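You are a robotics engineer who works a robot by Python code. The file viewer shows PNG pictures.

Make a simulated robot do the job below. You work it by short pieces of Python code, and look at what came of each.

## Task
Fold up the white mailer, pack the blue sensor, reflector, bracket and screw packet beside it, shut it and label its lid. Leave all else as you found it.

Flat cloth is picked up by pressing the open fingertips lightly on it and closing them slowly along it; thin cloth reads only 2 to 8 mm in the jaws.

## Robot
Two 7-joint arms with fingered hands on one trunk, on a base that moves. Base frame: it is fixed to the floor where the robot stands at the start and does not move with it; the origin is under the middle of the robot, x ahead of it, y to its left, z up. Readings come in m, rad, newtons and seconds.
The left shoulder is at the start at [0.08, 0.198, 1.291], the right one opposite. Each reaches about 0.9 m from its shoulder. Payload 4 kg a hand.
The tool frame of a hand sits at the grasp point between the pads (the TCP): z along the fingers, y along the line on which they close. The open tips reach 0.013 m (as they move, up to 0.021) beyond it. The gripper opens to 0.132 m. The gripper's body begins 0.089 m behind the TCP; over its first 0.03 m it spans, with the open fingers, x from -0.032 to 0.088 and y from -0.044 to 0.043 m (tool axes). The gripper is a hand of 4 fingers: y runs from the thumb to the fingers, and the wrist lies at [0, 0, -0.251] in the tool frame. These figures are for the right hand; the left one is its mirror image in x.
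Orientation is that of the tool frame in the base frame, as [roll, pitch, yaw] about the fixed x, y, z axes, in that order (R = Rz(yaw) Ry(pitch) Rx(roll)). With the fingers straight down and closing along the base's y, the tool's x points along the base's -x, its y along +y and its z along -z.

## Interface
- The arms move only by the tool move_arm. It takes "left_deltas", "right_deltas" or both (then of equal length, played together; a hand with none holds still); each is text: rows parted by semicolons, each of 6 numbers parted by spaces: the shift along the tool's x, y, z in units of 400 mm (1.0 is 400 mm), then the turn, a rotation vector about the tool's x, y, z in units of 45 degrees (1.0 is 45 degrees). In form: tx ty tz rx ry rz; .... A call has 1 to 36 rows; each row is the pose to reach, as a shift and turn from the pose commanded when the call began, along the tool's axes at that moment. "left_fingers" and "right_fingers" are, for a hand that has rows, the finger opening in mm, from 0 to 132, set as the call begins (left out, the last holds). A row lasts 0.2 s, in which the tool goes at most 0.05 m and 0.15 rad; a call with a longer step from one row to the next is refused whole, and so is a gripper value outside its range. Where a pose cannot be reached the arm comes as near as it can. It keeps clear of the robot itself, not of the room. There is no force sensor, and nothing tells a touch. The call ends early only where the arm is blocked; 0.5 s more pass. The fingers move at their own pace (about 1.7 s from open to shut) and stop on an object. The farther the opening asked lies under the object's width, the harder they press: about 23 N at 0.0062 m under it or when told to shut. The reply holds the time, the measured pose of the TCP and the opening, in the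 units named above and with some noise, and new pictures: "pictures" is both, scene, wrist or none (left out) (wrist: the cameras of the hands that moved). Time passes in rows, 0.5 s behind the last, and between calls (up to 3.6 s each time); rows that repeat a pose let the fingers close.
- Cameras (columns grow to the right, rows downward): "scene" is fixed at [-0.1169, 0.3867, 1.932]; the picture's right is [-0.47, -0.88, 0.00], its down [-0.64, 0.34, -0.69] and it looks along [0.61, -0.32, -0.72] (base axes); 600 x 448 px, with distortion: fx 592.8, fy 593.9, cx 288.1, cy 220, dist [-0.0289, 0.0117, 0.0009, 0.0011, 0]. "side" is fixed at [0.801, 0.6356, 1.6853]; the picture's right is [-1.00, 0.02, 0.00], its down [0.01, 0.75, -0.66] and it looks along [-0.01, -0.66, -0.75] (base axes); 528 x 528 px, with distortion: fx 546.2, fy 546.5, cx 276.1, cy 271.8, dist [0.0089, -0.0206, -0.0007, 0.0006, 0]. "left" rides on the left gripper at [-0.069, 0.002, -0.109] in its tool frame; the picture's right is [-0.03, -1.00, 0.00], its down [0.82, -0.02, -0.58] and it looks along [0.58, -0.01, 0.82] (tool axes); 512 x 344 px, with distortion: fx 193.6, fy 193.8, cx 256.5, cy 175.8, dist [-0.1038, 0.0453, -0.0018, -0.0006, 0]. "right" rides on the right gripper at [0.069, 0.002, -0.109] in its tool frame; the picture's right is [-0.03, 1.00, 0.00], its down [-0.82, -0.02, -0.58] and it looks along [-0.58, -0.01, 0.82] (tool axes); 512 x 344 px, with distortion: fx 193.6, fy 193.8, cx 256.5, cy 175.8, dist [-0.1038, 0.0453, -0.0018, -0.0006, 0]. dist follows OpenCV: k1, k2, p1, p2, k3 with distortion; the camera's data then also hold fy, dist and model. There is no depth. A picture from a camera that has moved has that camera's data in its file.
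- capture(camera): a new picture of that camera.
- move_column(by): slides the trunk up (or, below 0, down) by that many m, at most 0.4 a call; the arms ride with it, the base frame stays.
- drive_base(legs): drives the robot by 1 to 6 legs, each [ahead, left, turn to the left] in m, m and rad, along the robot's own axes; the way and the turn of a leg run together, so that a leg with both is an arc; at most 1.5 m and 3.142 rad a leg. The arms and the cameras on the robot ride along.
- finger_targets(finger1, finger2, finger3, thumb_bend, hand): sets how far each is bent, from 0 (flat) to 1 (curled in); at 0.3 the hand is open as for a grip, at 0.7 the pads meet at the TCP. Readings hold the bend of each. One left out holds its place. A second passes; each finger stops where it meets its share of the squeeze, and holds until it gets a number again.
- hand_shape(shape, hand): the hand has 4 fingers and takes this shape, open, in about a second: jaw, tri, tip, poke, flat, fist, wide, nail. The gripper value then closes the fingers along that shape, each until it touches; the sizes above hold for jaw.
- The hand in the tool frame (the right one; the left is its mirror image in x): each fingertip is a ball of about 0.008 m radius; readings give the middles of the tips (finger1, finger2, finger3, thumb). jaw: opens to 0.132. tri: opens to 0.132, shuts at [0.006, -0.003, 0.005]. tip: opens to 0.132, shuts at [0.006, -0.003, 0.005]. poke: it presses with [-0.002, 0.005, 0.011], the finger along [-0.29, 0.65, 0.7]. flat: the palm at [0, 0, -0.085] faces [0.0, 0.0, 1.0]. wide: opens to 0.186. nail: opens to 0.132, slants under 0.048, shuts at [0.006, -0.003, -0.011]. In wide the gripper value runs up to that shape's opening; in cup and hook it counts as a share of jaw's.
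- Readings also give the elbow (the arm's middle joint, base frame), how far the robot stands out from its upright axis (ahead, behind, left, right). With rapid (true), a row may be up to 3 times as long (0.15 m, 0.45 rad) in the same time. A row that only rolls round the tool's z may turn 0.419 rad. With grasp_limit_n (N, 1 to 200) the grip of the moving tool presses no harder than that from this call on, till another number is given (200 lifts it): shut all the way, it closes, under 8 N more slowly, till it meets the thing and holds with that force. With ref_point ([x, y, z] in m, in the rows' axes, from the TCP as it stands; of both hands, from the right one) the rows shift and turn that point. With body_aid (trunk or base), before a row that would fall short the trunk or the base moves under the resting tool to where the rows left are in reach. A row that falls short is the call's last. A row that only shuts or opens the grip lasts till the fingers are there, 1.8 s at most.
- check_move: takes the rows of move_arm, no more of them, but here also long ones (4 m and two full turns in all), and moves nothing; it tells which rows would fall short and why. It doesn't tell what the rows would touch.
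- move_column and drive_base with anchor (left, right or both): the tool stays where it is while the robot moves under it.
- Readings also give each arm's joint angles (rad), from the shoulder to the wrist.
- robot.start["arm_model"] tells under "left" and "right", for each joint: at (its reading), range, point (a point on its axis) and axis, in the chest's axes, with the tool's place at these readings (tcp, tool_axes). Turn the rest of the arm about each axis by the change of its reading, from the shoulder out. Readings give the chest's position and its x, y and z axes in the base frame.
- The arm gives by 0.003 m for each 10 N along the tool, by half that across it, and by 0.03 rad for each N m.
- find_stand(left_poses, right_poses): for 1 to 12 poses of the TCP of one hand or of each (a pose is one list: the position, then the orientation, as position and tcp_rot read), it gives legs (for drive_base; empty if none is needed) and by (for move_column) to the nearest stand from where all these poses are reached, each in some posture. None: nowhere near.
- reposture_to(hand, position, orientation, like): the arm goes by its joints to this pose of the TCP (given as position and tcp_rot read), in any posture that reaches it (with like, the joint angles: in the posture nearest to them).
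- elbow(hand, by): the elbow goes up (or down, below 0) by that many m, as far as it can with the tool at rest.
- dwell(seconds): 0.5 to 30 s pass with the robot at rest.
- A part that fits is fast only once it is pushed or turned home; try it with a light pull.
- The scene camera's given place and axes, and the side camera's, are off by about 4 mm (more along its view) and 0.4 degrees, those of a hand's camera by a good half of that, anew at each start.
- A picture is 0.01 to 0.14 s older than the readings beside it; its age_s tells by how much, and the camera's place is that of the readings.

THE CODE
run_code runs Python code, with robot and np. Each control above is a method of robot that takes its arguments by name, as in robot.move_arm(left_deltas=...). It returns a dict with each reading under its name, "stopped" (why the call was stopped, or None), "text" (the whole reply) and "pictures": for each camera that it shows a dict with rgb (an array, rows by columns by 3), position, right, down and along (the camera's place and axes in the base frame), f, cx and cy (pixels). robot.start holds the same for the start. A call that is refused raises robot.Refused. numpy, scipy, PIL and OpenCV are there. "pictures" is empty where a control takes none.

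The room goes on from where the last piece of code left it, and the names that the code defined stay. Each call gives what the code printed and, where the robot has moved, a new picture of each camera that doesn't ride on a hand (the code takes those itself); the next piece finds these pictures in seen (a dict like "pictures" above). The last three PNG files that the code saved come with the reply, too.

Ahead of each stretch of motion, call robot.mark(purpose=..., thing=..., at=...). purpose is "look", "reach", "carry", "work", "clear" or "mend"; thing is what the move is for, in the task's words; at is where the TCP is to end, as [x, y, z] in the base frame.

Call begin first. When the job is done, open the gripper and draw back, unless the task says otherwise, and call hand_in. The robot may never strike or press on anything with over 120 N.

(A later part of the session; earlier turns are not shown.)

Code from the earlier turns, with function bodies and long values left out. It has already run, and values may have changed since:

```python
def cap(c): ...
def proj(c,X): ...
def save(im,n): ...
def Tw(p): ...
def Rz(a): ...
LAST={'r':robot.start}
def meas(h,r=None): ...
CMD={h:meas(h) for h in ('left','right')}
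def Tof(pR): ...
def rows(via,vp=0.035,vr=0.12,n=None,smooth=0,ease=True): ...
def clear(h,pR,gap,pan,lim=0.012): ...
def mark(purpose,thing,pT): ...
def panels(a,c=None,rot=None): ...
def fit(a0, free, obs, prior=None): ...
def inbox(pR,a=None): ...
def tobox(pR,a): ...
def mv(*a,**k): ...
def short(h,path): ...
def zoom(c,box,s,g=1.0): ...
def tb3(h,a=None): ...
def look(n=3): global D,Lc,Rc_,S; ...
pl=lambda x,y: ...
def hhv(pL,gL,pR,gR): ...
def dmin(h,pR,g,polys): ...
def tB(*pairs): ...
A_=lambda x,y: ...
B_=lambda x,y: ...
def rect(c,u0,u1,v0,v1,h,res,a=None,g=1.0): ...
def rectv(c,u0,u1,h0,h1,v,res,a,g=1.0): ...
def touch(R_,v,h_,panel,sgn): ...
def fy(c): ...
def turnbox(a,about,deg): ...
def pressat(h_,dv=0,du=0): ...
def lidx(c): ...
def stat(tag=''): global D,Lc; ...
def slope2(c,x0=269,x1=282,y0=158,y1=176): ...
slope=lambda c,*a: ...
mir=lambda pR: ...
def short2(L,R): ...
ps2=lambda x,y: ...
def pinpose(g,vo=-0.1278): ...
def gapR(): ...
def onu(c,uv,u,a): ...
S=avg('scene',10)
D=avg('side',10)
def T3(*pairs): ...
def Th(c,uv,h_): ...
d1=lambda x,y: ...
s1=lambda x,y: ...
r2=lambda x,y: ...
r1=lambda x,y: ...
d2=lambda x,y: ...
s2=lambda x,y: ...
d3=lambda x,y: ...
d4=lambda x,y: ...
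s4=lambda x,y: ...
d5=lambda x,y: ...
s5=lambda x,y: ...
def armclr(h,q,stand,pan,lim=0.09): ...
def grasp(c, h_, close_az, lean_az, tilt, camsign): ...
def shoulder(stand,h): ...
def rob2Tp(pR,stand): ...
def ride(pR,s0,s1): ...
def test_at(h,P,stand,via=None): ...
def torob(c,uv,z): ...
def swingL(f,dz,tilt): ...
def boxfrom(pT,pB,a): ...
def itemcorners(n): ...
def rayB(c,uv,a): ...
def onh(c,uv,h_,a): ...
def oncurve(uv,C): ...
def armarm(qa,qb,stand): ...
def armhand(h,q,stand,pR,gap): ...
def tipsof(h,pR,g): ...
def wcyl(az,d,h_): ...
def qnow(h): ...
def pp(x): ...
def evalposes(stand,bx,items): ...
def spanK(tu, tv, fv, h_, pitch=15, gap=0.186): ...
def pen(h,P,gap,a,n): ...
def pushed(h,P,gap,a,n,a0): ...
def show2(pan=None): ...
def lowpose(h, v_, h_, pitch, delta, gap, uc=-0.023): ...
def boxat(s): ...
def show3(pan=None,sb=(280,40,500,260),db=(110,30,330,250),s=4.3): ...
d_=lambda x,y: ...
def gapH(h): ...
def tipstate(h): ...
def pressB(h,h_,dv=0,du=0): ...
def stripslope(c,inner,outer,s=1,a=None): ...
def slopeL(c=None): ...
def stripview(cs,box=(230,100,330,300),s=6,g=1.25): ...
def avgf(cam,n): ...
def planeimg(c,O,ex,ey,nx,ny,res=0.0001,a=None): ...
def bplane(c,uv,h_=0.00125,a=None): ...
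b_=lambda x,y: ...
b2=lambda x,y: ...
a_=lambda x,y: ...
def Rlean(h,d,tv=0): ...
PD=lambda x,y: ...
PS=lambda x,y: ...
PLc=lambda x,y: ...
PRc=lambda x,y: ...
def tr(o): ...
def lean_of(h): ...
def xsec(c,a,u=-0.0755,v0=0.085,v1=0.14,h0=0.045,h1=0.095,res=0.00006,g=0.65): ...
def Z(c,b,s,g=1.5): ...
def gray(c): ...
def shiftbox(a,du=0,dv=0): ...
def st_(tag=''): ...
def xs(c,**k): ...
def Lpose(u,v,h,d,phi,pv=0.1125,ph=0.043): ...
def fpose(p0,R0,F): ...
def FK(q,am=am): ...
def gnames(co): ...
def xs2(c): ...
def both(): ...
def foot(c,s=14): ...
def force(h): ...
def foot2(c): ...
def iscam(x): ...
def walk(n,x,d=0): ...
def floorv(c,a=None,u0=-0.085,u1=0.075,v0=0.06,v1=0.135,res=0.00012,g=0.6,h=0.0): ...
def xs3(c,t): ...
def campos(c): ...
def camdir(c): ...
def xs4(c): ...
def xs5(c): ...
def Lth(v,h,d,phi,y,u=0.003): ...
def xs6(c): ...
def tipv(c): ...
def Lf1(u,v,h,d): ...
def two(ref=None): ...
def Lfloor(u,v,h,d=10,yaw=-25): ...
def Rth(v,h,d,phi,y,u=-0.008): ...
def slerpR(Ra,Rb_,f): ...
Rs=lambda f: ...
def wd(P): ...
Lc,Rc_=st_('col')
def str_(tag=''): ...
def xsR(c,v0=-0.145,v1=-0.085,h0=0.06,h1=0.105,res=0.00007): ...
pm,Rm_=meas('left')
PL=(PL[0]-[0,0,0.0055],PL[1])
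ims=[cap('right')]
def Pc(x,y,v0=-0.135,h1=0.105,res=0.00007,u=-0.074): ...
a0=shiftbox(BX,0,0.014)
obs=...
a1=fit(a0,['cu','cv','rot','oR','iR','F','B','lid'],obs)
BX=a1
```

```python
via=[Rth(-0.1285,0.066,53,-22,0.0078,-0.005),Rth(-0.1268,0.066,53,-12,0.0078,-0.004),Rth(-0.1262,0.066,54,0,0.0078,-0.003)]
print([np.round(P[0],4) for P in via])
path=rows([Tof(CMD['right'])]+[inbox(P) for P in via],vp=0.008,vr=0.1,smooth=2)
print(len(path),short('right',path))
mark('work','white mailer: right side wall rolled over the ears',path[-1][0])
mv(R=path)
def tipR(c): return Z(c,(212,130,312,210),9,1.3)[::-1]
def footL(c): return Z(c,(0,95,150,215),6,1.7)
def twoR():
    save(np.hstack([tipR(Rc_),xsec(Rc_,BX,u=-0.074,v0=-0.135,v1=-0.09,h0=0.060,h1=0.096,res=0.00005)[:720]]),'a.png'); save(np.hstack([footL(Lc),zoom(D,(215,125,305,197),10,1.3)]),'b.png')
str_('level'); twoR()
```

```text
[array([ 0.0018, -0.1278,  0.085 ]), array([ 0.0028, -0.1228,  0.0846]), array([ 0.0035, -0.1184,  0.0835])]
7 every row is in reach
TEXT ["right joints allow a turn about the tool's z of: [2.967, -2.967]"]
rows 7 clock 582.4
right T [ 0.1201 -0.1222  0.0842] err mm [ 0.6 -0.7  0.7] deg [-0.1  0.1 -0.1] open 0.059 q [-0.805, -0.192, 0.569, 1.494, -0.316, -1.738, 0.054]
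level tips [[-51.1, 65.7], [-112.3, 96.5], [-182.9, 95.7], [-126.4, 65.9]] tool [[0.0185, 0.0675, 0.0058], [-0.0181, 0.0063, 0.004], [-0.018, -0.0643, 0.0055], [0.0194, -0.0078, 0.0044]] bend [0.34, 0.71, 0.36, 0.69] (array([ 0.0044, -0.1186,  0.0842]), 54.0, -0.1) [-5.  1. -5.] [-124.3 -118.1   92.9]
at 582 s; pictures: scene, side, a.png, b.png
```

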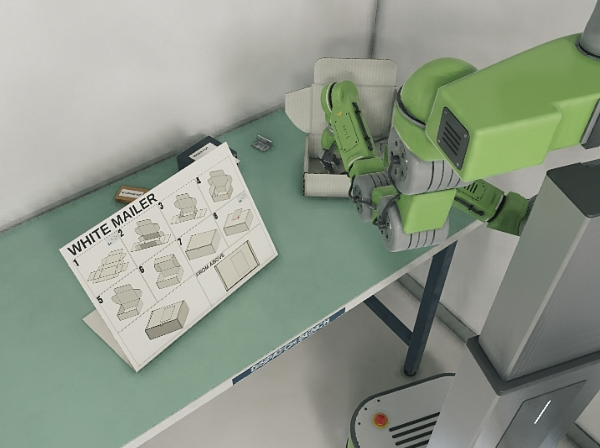

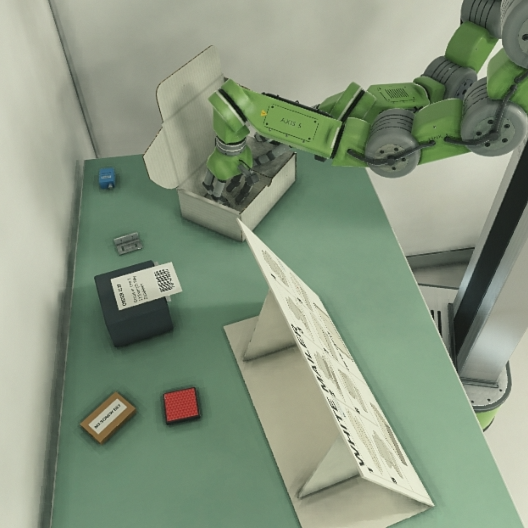

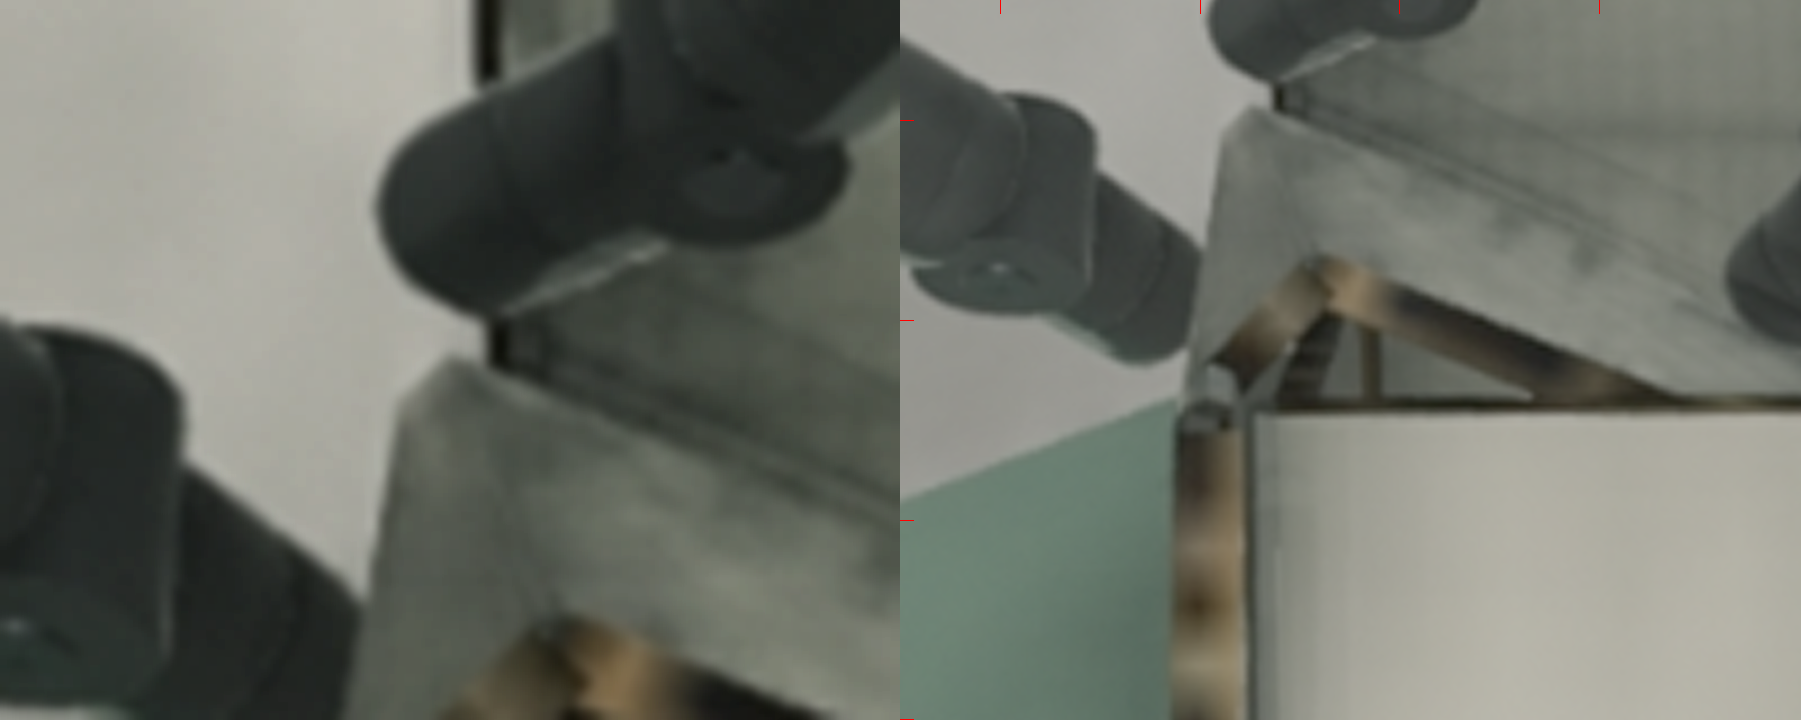

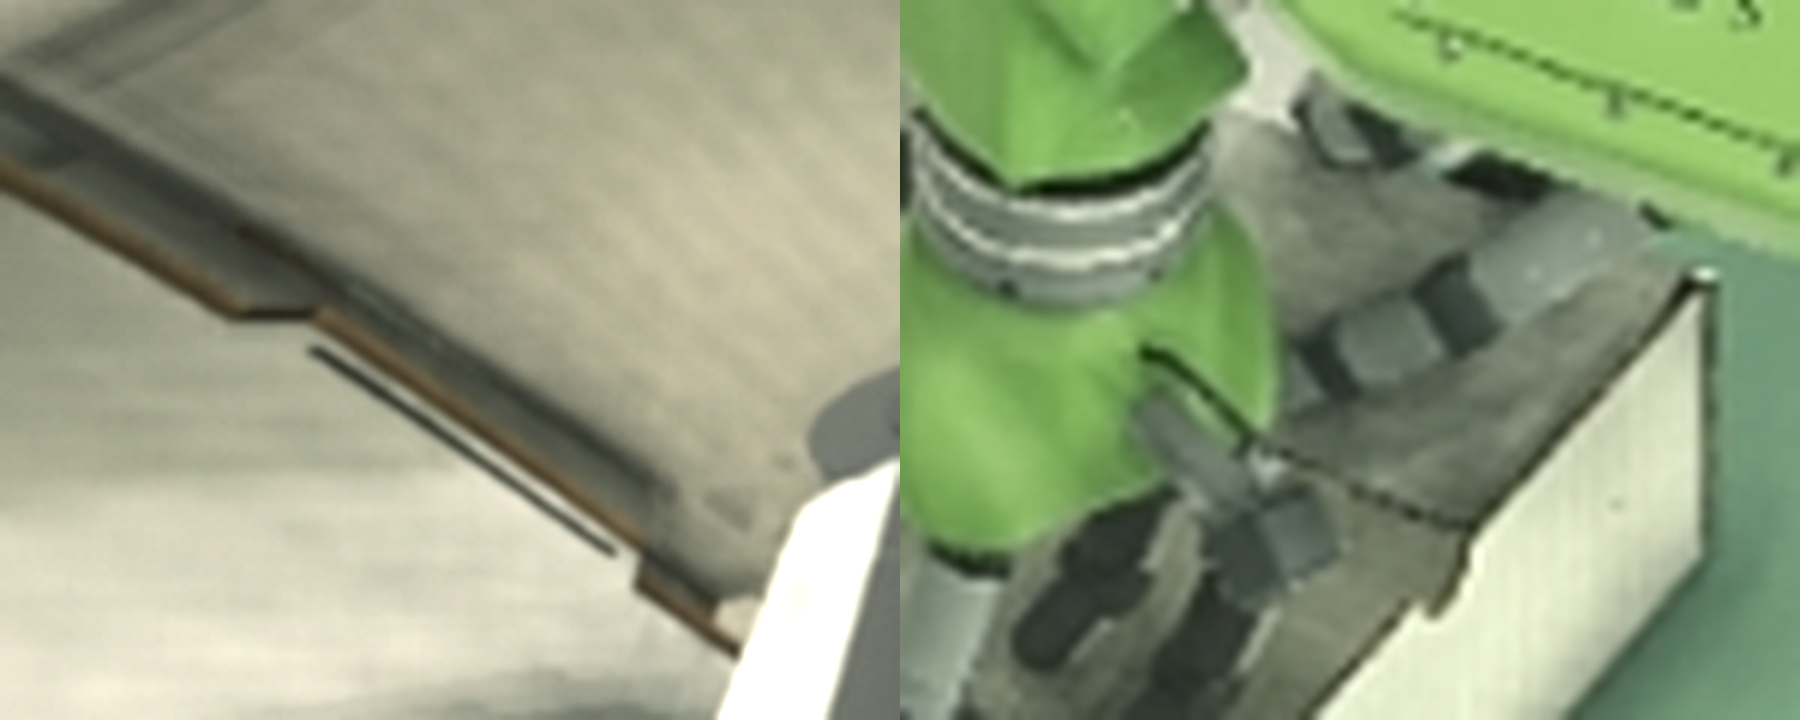

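```python
LAST['r']=robot.finger_targets(finger1=0.78,finger2=0.72,hand='right')
print(LAST['r']['right_fingertips'],LAST['r']['right_bend'])
LAST['r']=robot.dwell(seconds=0.5)
str_('close1'); twoR()
```

```text
[[0.0186, 0.036, 0.0076], [-0.0187, 0.0052, 0.0029], [-0.018, -0.0643, 0.0055], [0.0191, -0.0087, 0.0042]] [0.53, 0.72, 0.36, 0.68]
close1 tips [[-96.8, 66.9], [-113.2, 97.5], [-182.7, 95.5], [-128.5, 66.2]] tool [[0.0174, 0.0217, 0.0053], [-0.0187, 0.0052, 0.0029], [-0.018, -0.0643, 0.0055], [0.0199, -0.01, 0.0031]] bend [0.62, 0.72, 0.36, 0.68] (array([ 0.0042, -0.1185,  0.0841]), 53.9, -0.1) [-4.  0. -4.] [-124.3 -117.5   92.9]
at 584 s; pictures: scene, side, a.png, b.png
```

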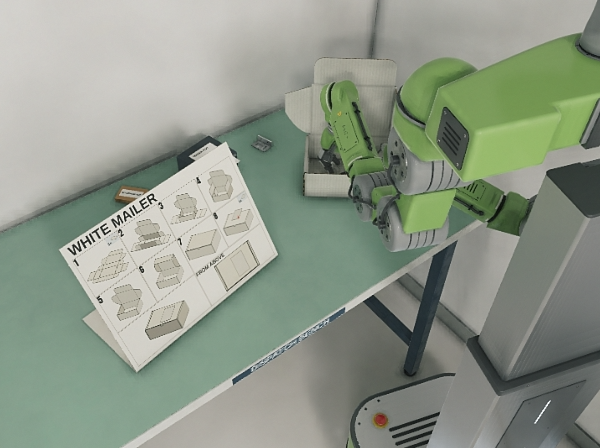

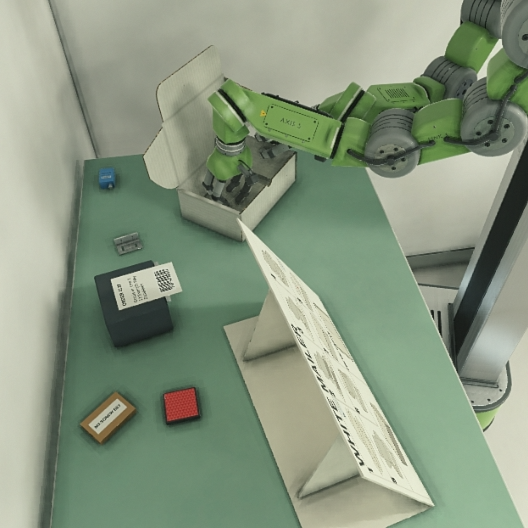

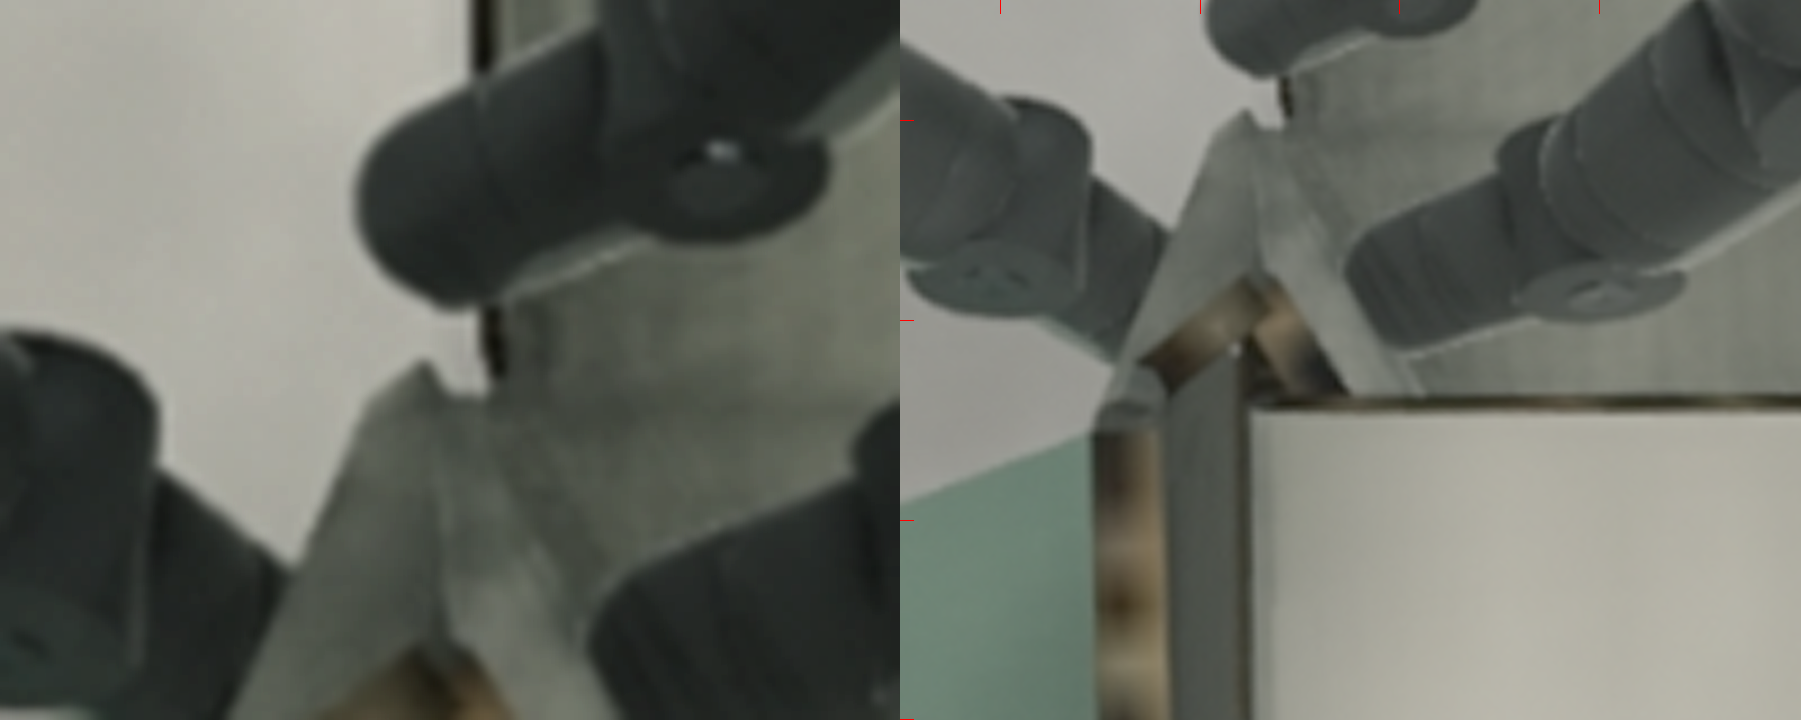

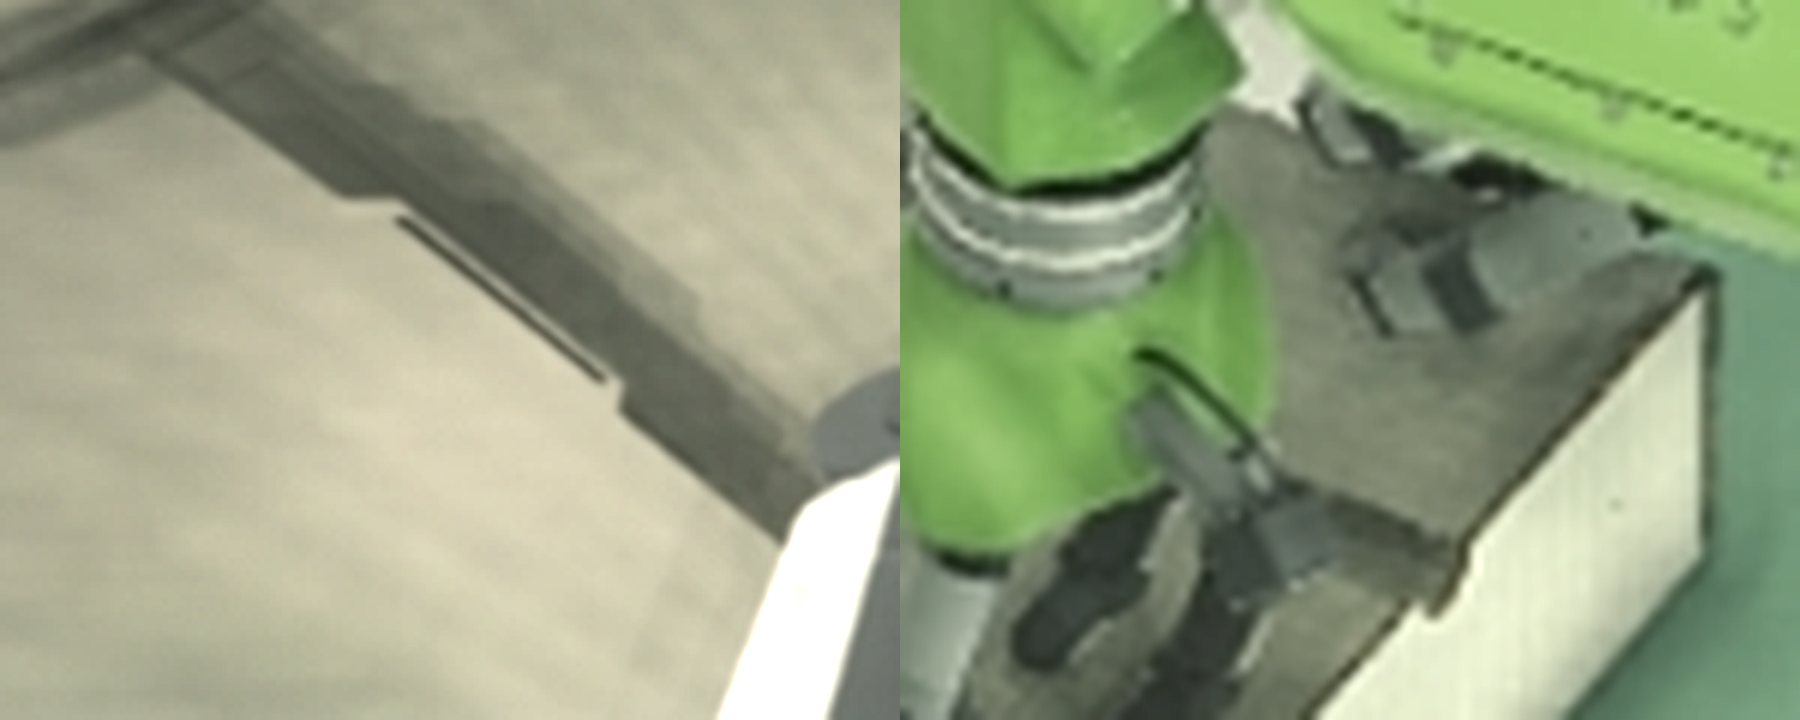

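```python
R54=Rlean('right',54)
P=inbox((np.array([0.0035,-0.1135,0.0765]),R54))
mv(R=rows([Tof(CMD['right']),P],n=2))
print(LAST['r']['right_fingertips'])
LAST['r']=robot.finger_targets(finger1=0.8,hand='right')
str_('close2'); twoR()
```

```text
TEXT ["right joints allow a turn about the tool's z of: [2.793, -2.967]"]
rows 2 clock 585.2
right T [ 0.1221 -0.1184  0.0784] err mm [-0.6 -0.6  1.9] deg [-0.2  0.1 -0.2] open 0.0127 q [-0.81, -0.175, 0.557, 1.468, -0.326, -1.73, 0.07]
[[0.0184, 0.0169, 0.0038], [-0.0187, 0.0052, 0.0029], [-0.018, -0.0643, 0.0055], [0.0197, -0.0118, 0.005]]
close2 tips [[-100.2, 61.6], [-107.9, 91.6], [-177.4, 89.8], [-125.0, 59.4]] tool [[0.0183, 0.013, 0.0029], [-0.0187, 0.0052, 0.0029], [-0.018, -0.0643, 0.0055], [0.0197, -0.0118, 0.005]] bend [0.68, 0.72, 0.36, 0.68] (array([ 0.0041, -0.1132,  0.0782]), 54.0, -0.2) [ -6.  -2. -10.] [-124.3 -113.8   86.1]
at 586 s; pictures: scene, side, a.png, b.png
```

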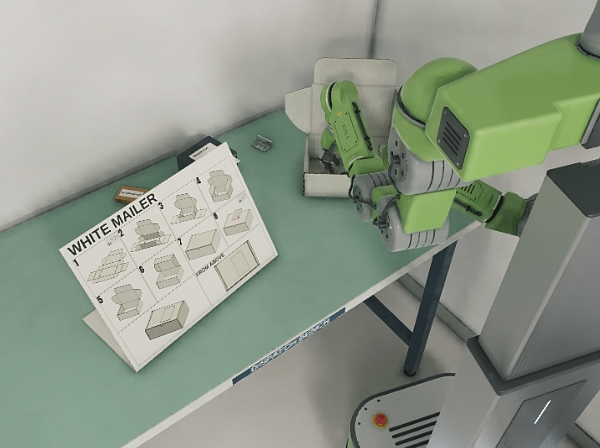

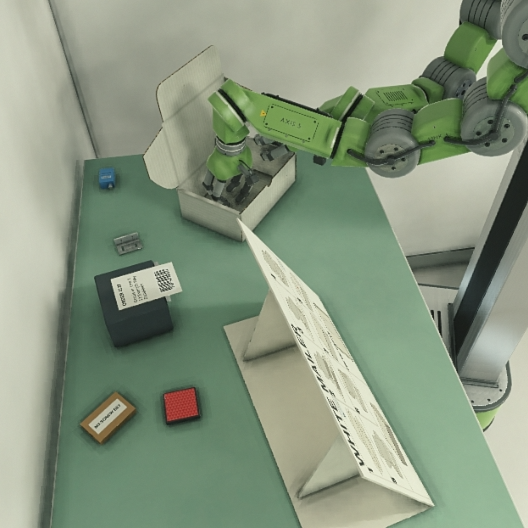

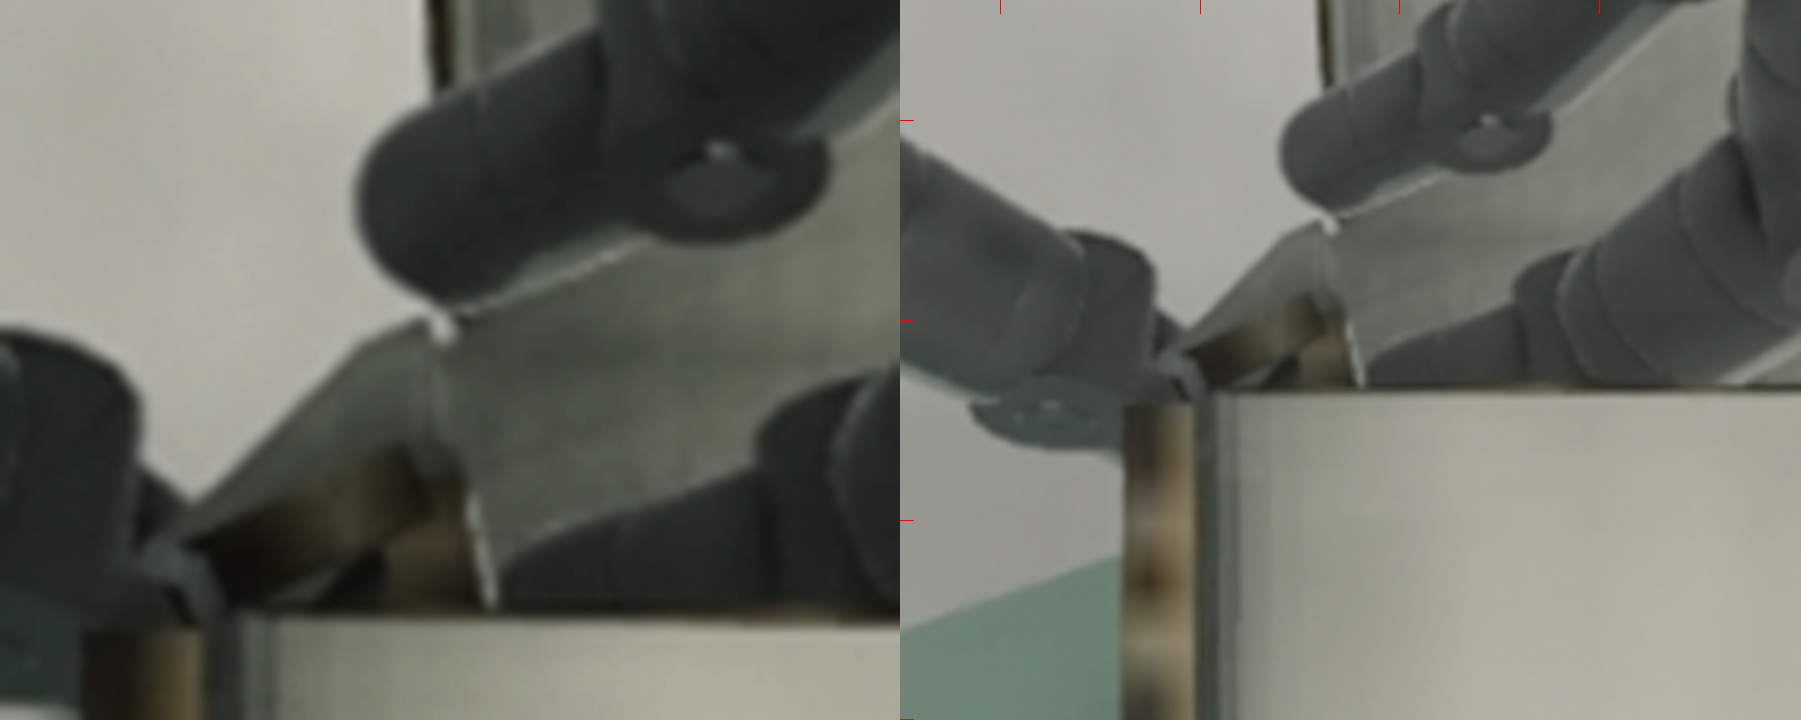

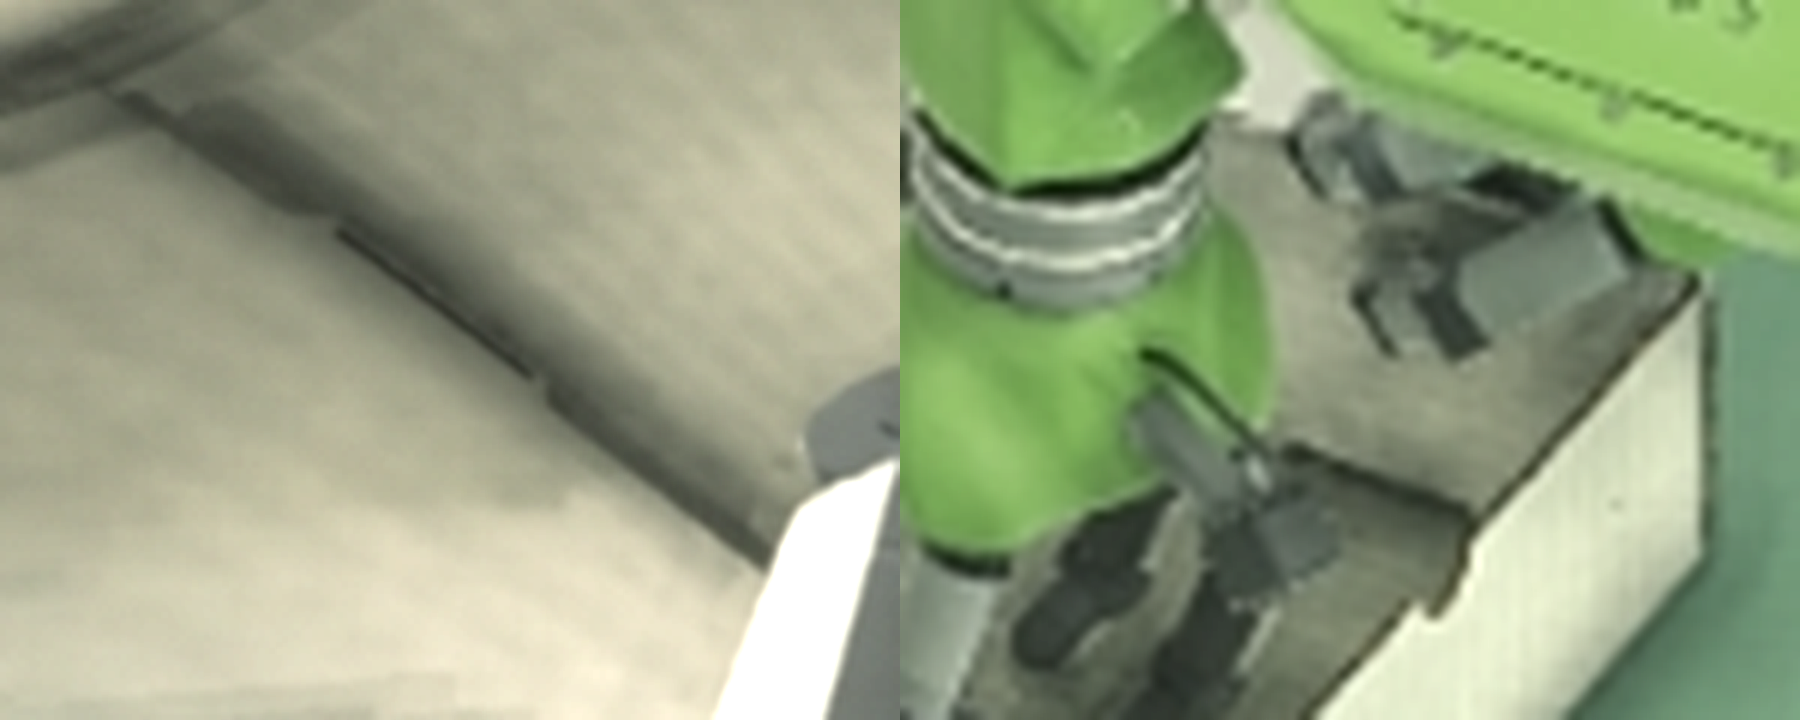

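```python
str_('now'); twoR()
save(np.hstack([zoom(Lc,(0,0,512,344),1.9),zoom(Rc_,(0,0,512,344),1.9)]),'c.png')
```

```text
now tips [[-100.2, 61.6], [-107.9, 91.6], [-177.4, 89.8], [-125.0, 59.4]] tool [[0.0183, 0.013, 0.0029], [-0.0187, 0.0052, 0.0029], [-0.018, -0.0643, 0.0055], [0.0197, -0.0118, 0.005]] bend [0.68, 0.72, 0.36, 0.68] (array([ 0.0041, -0.1132,  0.0782]), 54.0, -0.2) [ -6.  -2. -10.] [-124.3 -113.8   86.1]
at 586 s; pictures: a.png, b.png, c.png
```

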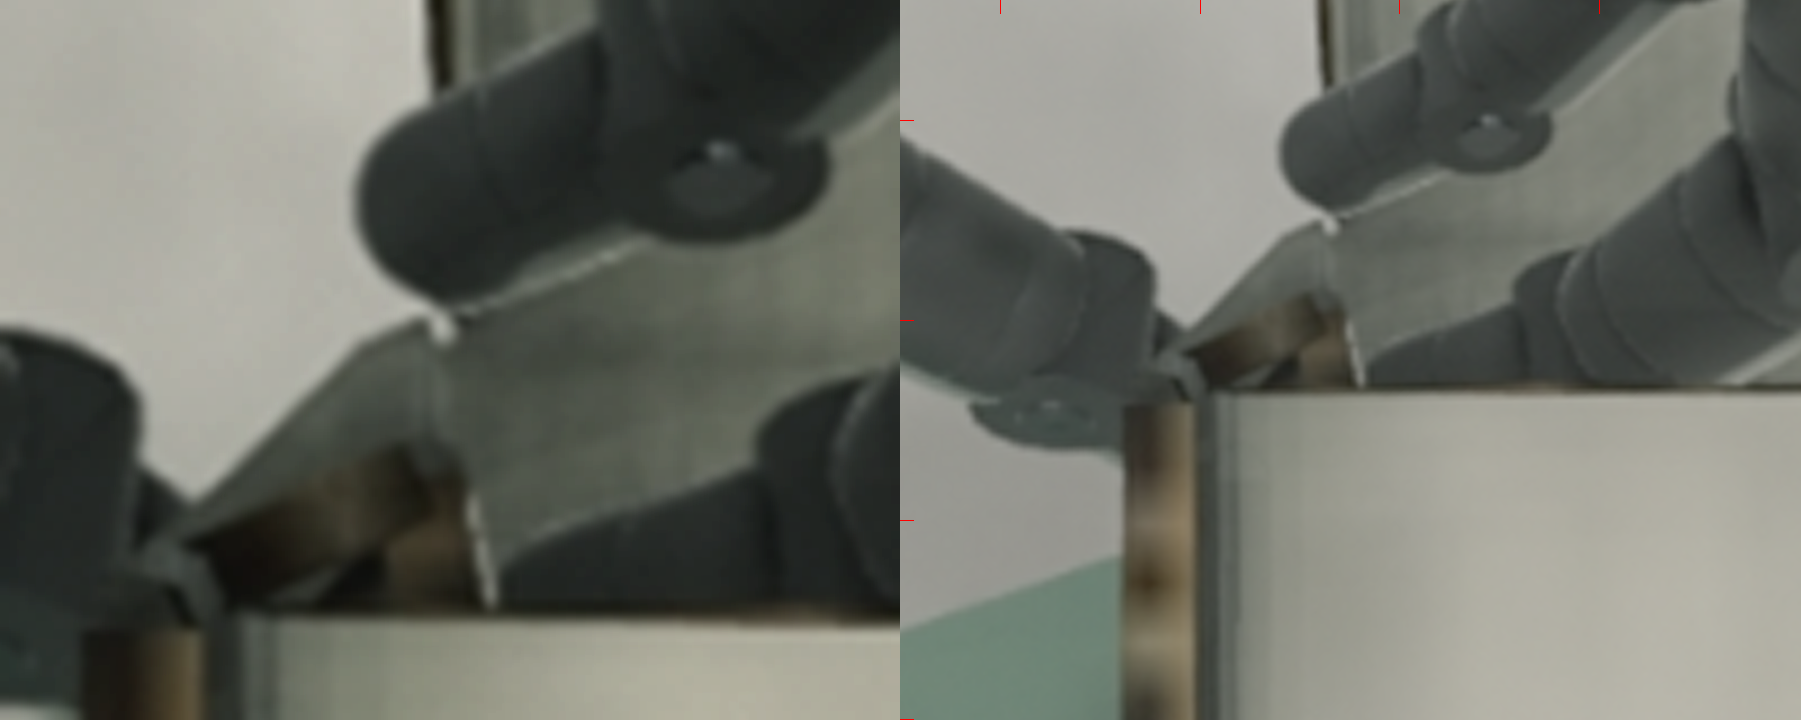

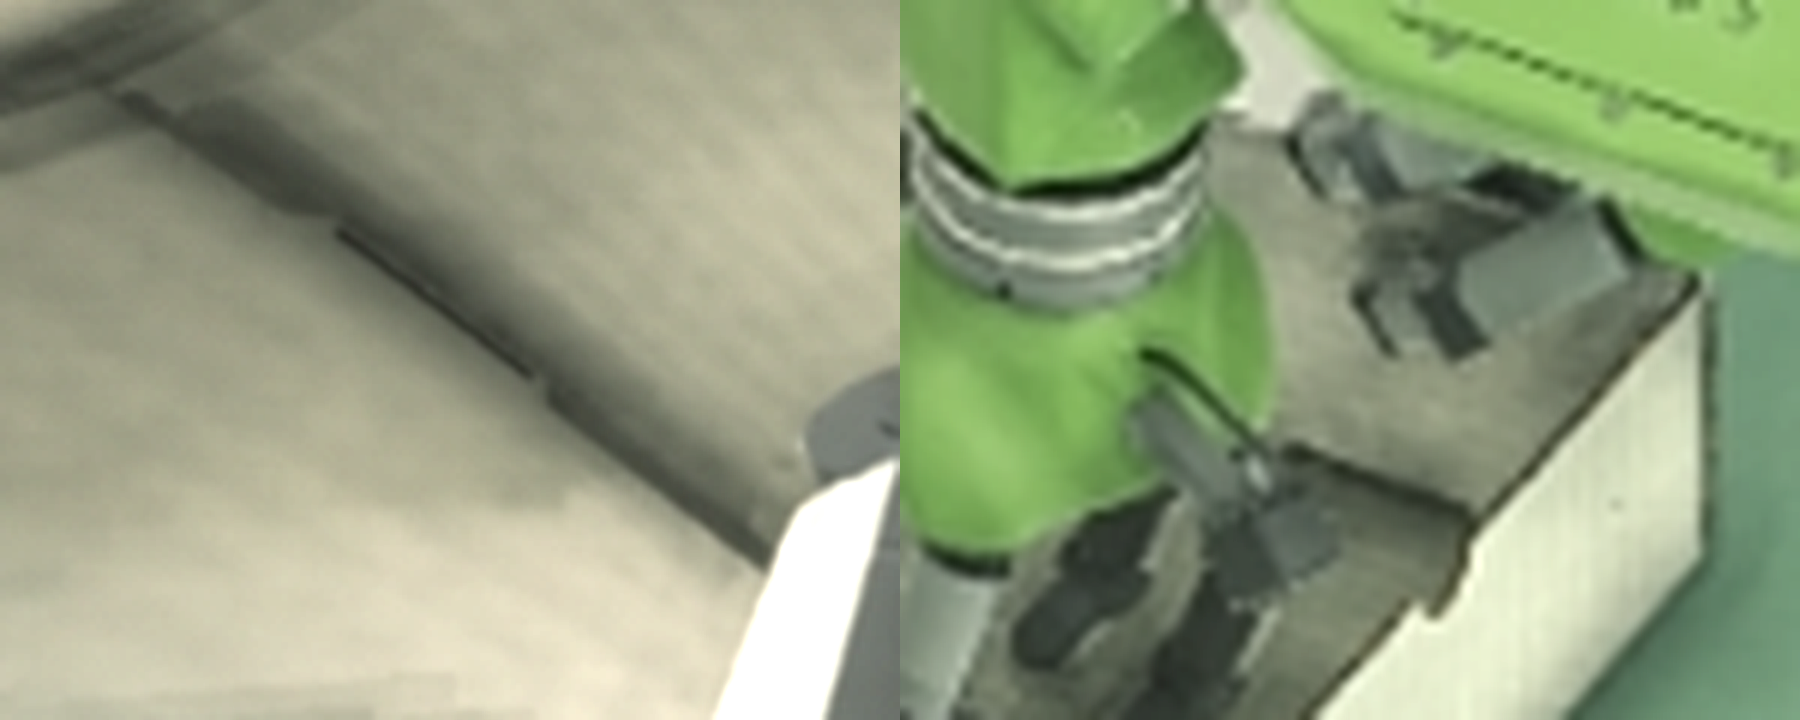

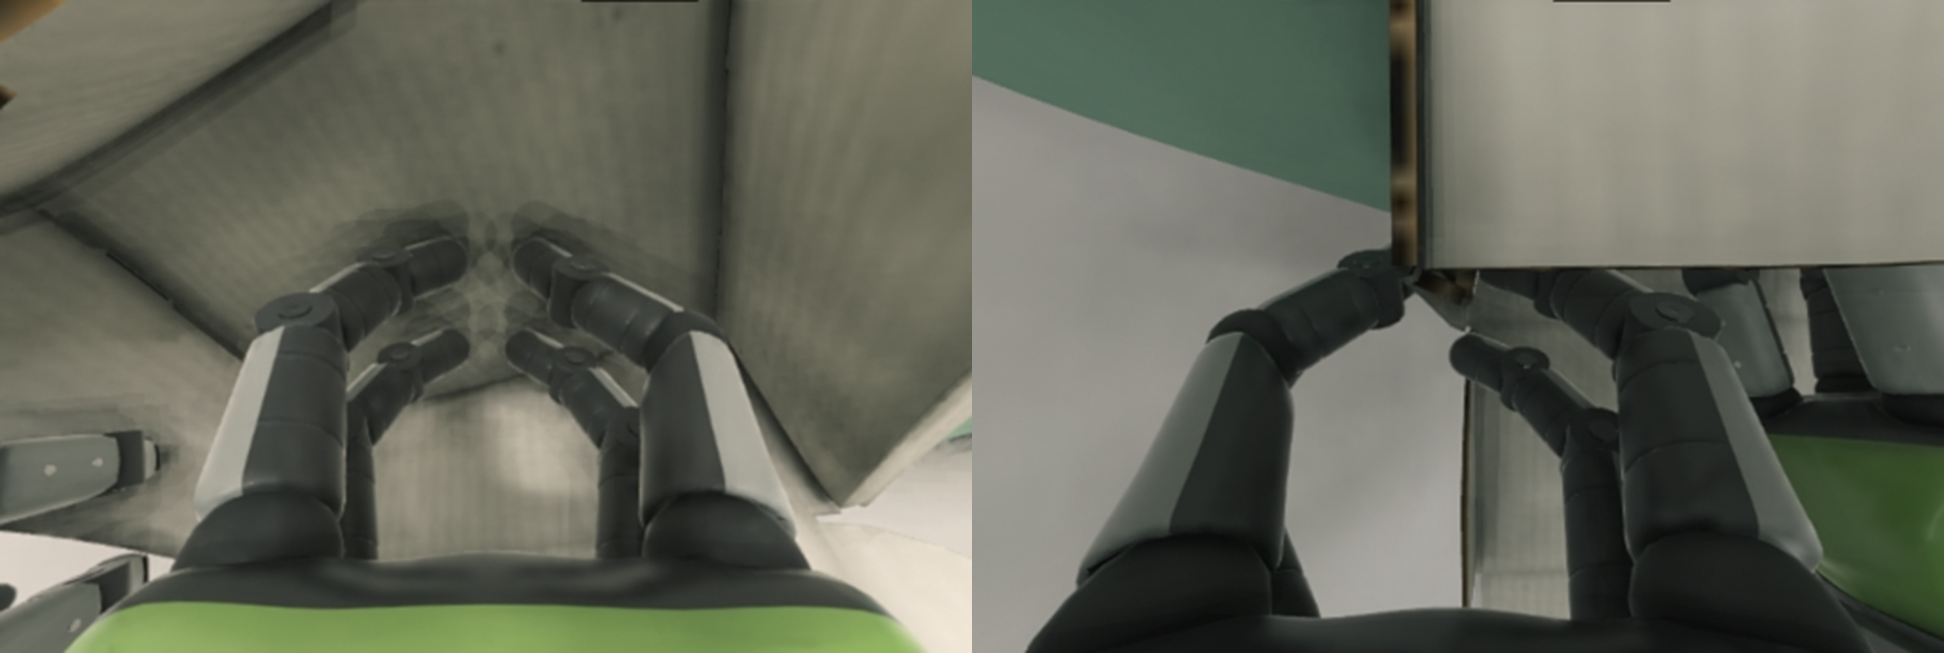

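```python
r=robot.finger_targets(finger1=0.9,hand='right'); LAST['r']=r; print(r['stopped'])
str_('f1 .9'); twoR()
```

```text
None
f1 .9 tips [[-101.7, 62.4], [-107.7, 91.3], [-177.2, 89.5], [-124.8, 59.1]] tool [[0.0178, 0.0113, 0.0018], [-0.0187, 0.0052, 0.0029], [-0.018, -0.0643, 0.0055], [0.0197, -0.0118, 0.005]] bend [0.69, 0.72, 0.36, 0.68] (array([ 0.0041, -0.1129,  0.0779]), 54.1, -0.2) [-5. -4. -9.] [-124.3 -113.7   85.9]
at 587 s; pictures: scene, side, a.png, b.png
```

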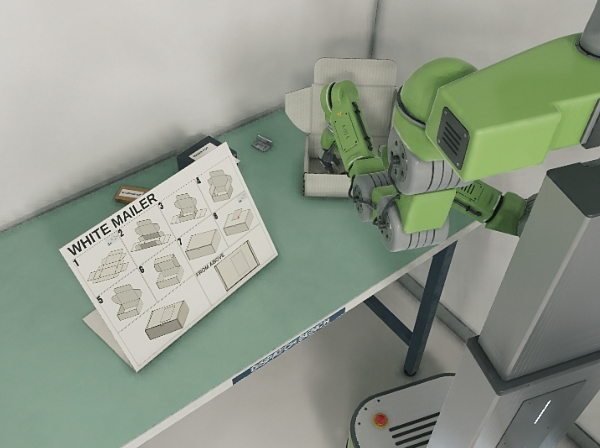

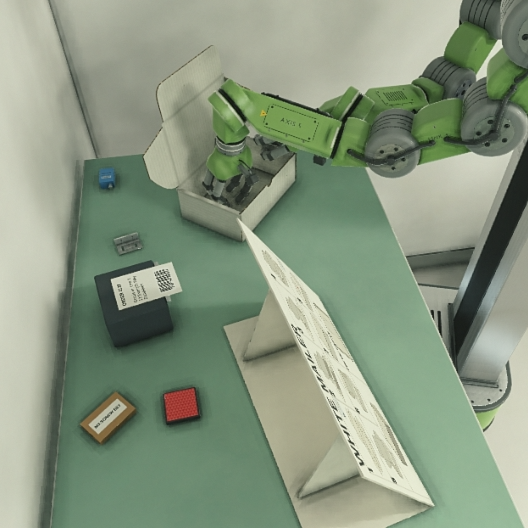

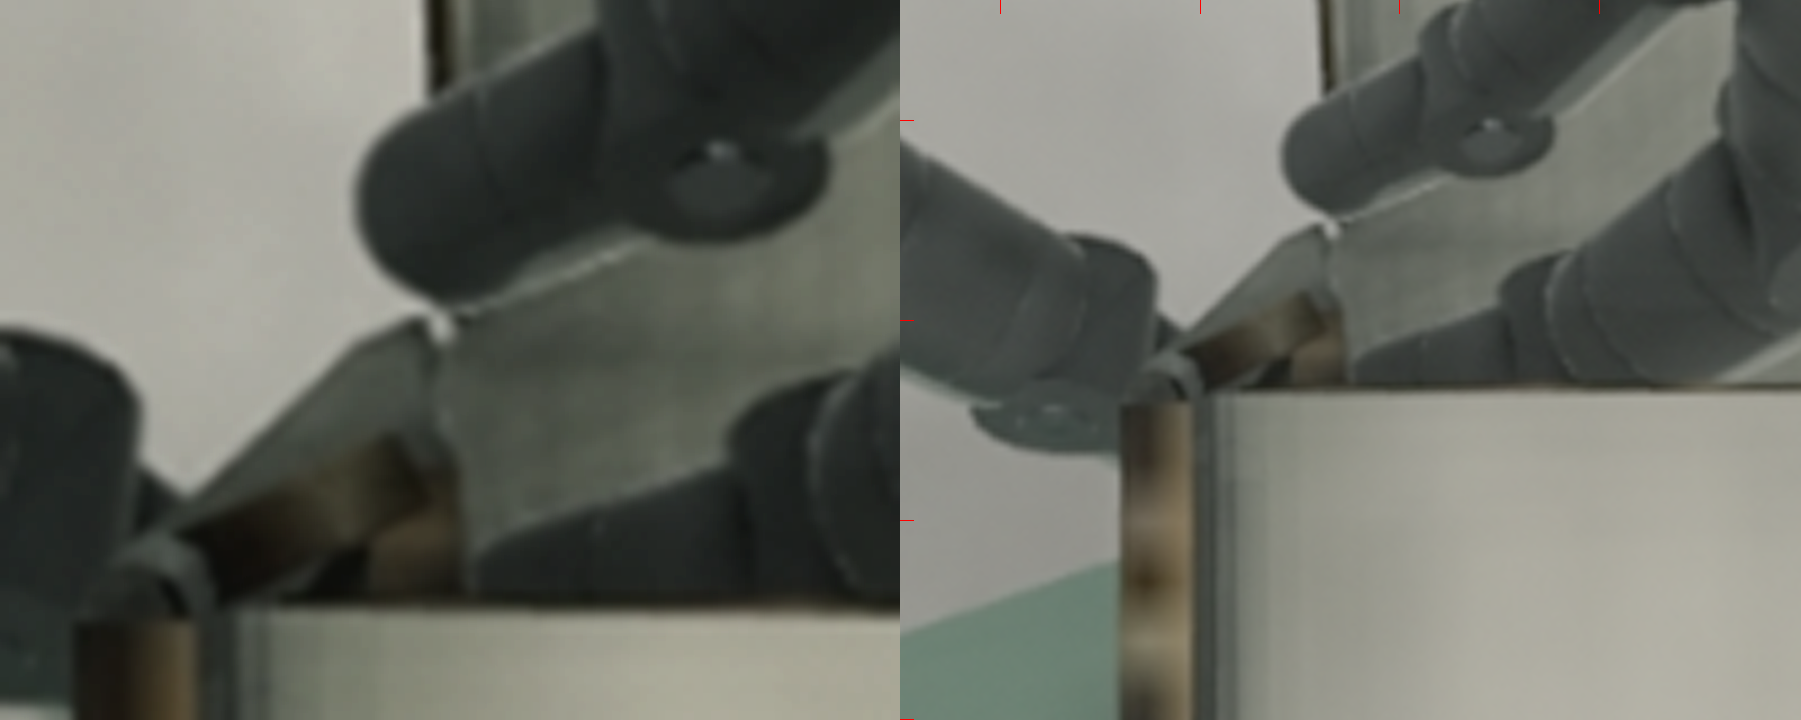

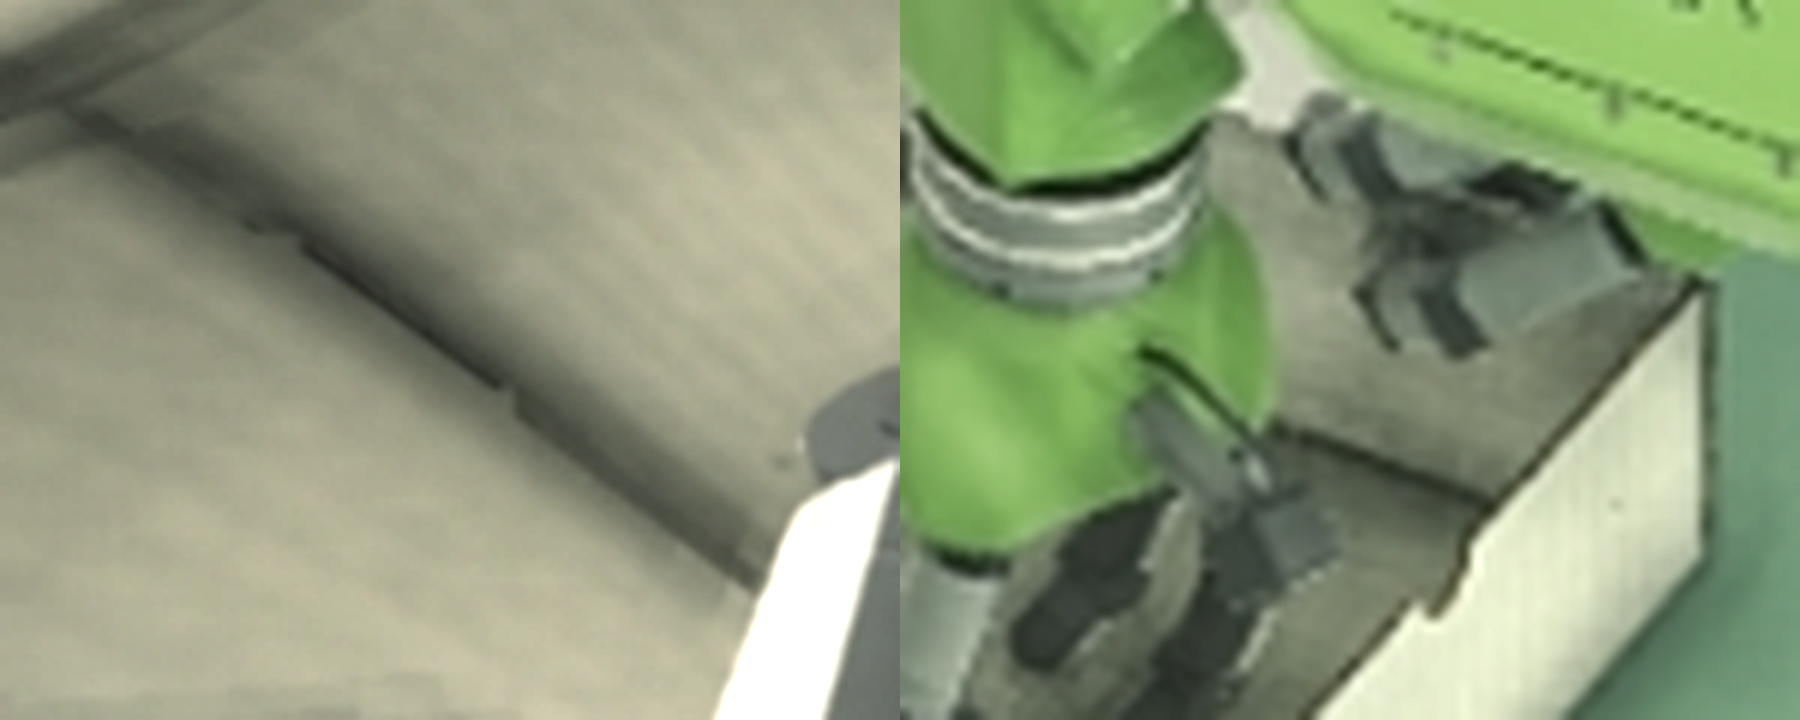

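```python
r=robot.finger_targets(finger1=0.9,hand='right'); LAST['r']=r; print(r['stopped'])
str_('f1 .9'); twoR()
```

```text
None
f1 .9 tips [[-103.7, 62.2], [-107.5, 91.2], [-177.0, 89.4], [-124.7, 59.0]] tool [[0.0178, 0.0091, 0.002], [-0.0187, 0.0052, 0.0029], [-0.018, -0.0643, 0.0055], [0.0197, -0.0118, 0.005]] bend [0.7, 0.72, 0.36, 0.68] (array([ 0.004 , -0.1128,  0.0778]), 54.1, -0.2) [-4. -5. -8.] [-124.4 -113.6   85.8]
at 588 s; pictures: scene, side, a.png, b.png
```

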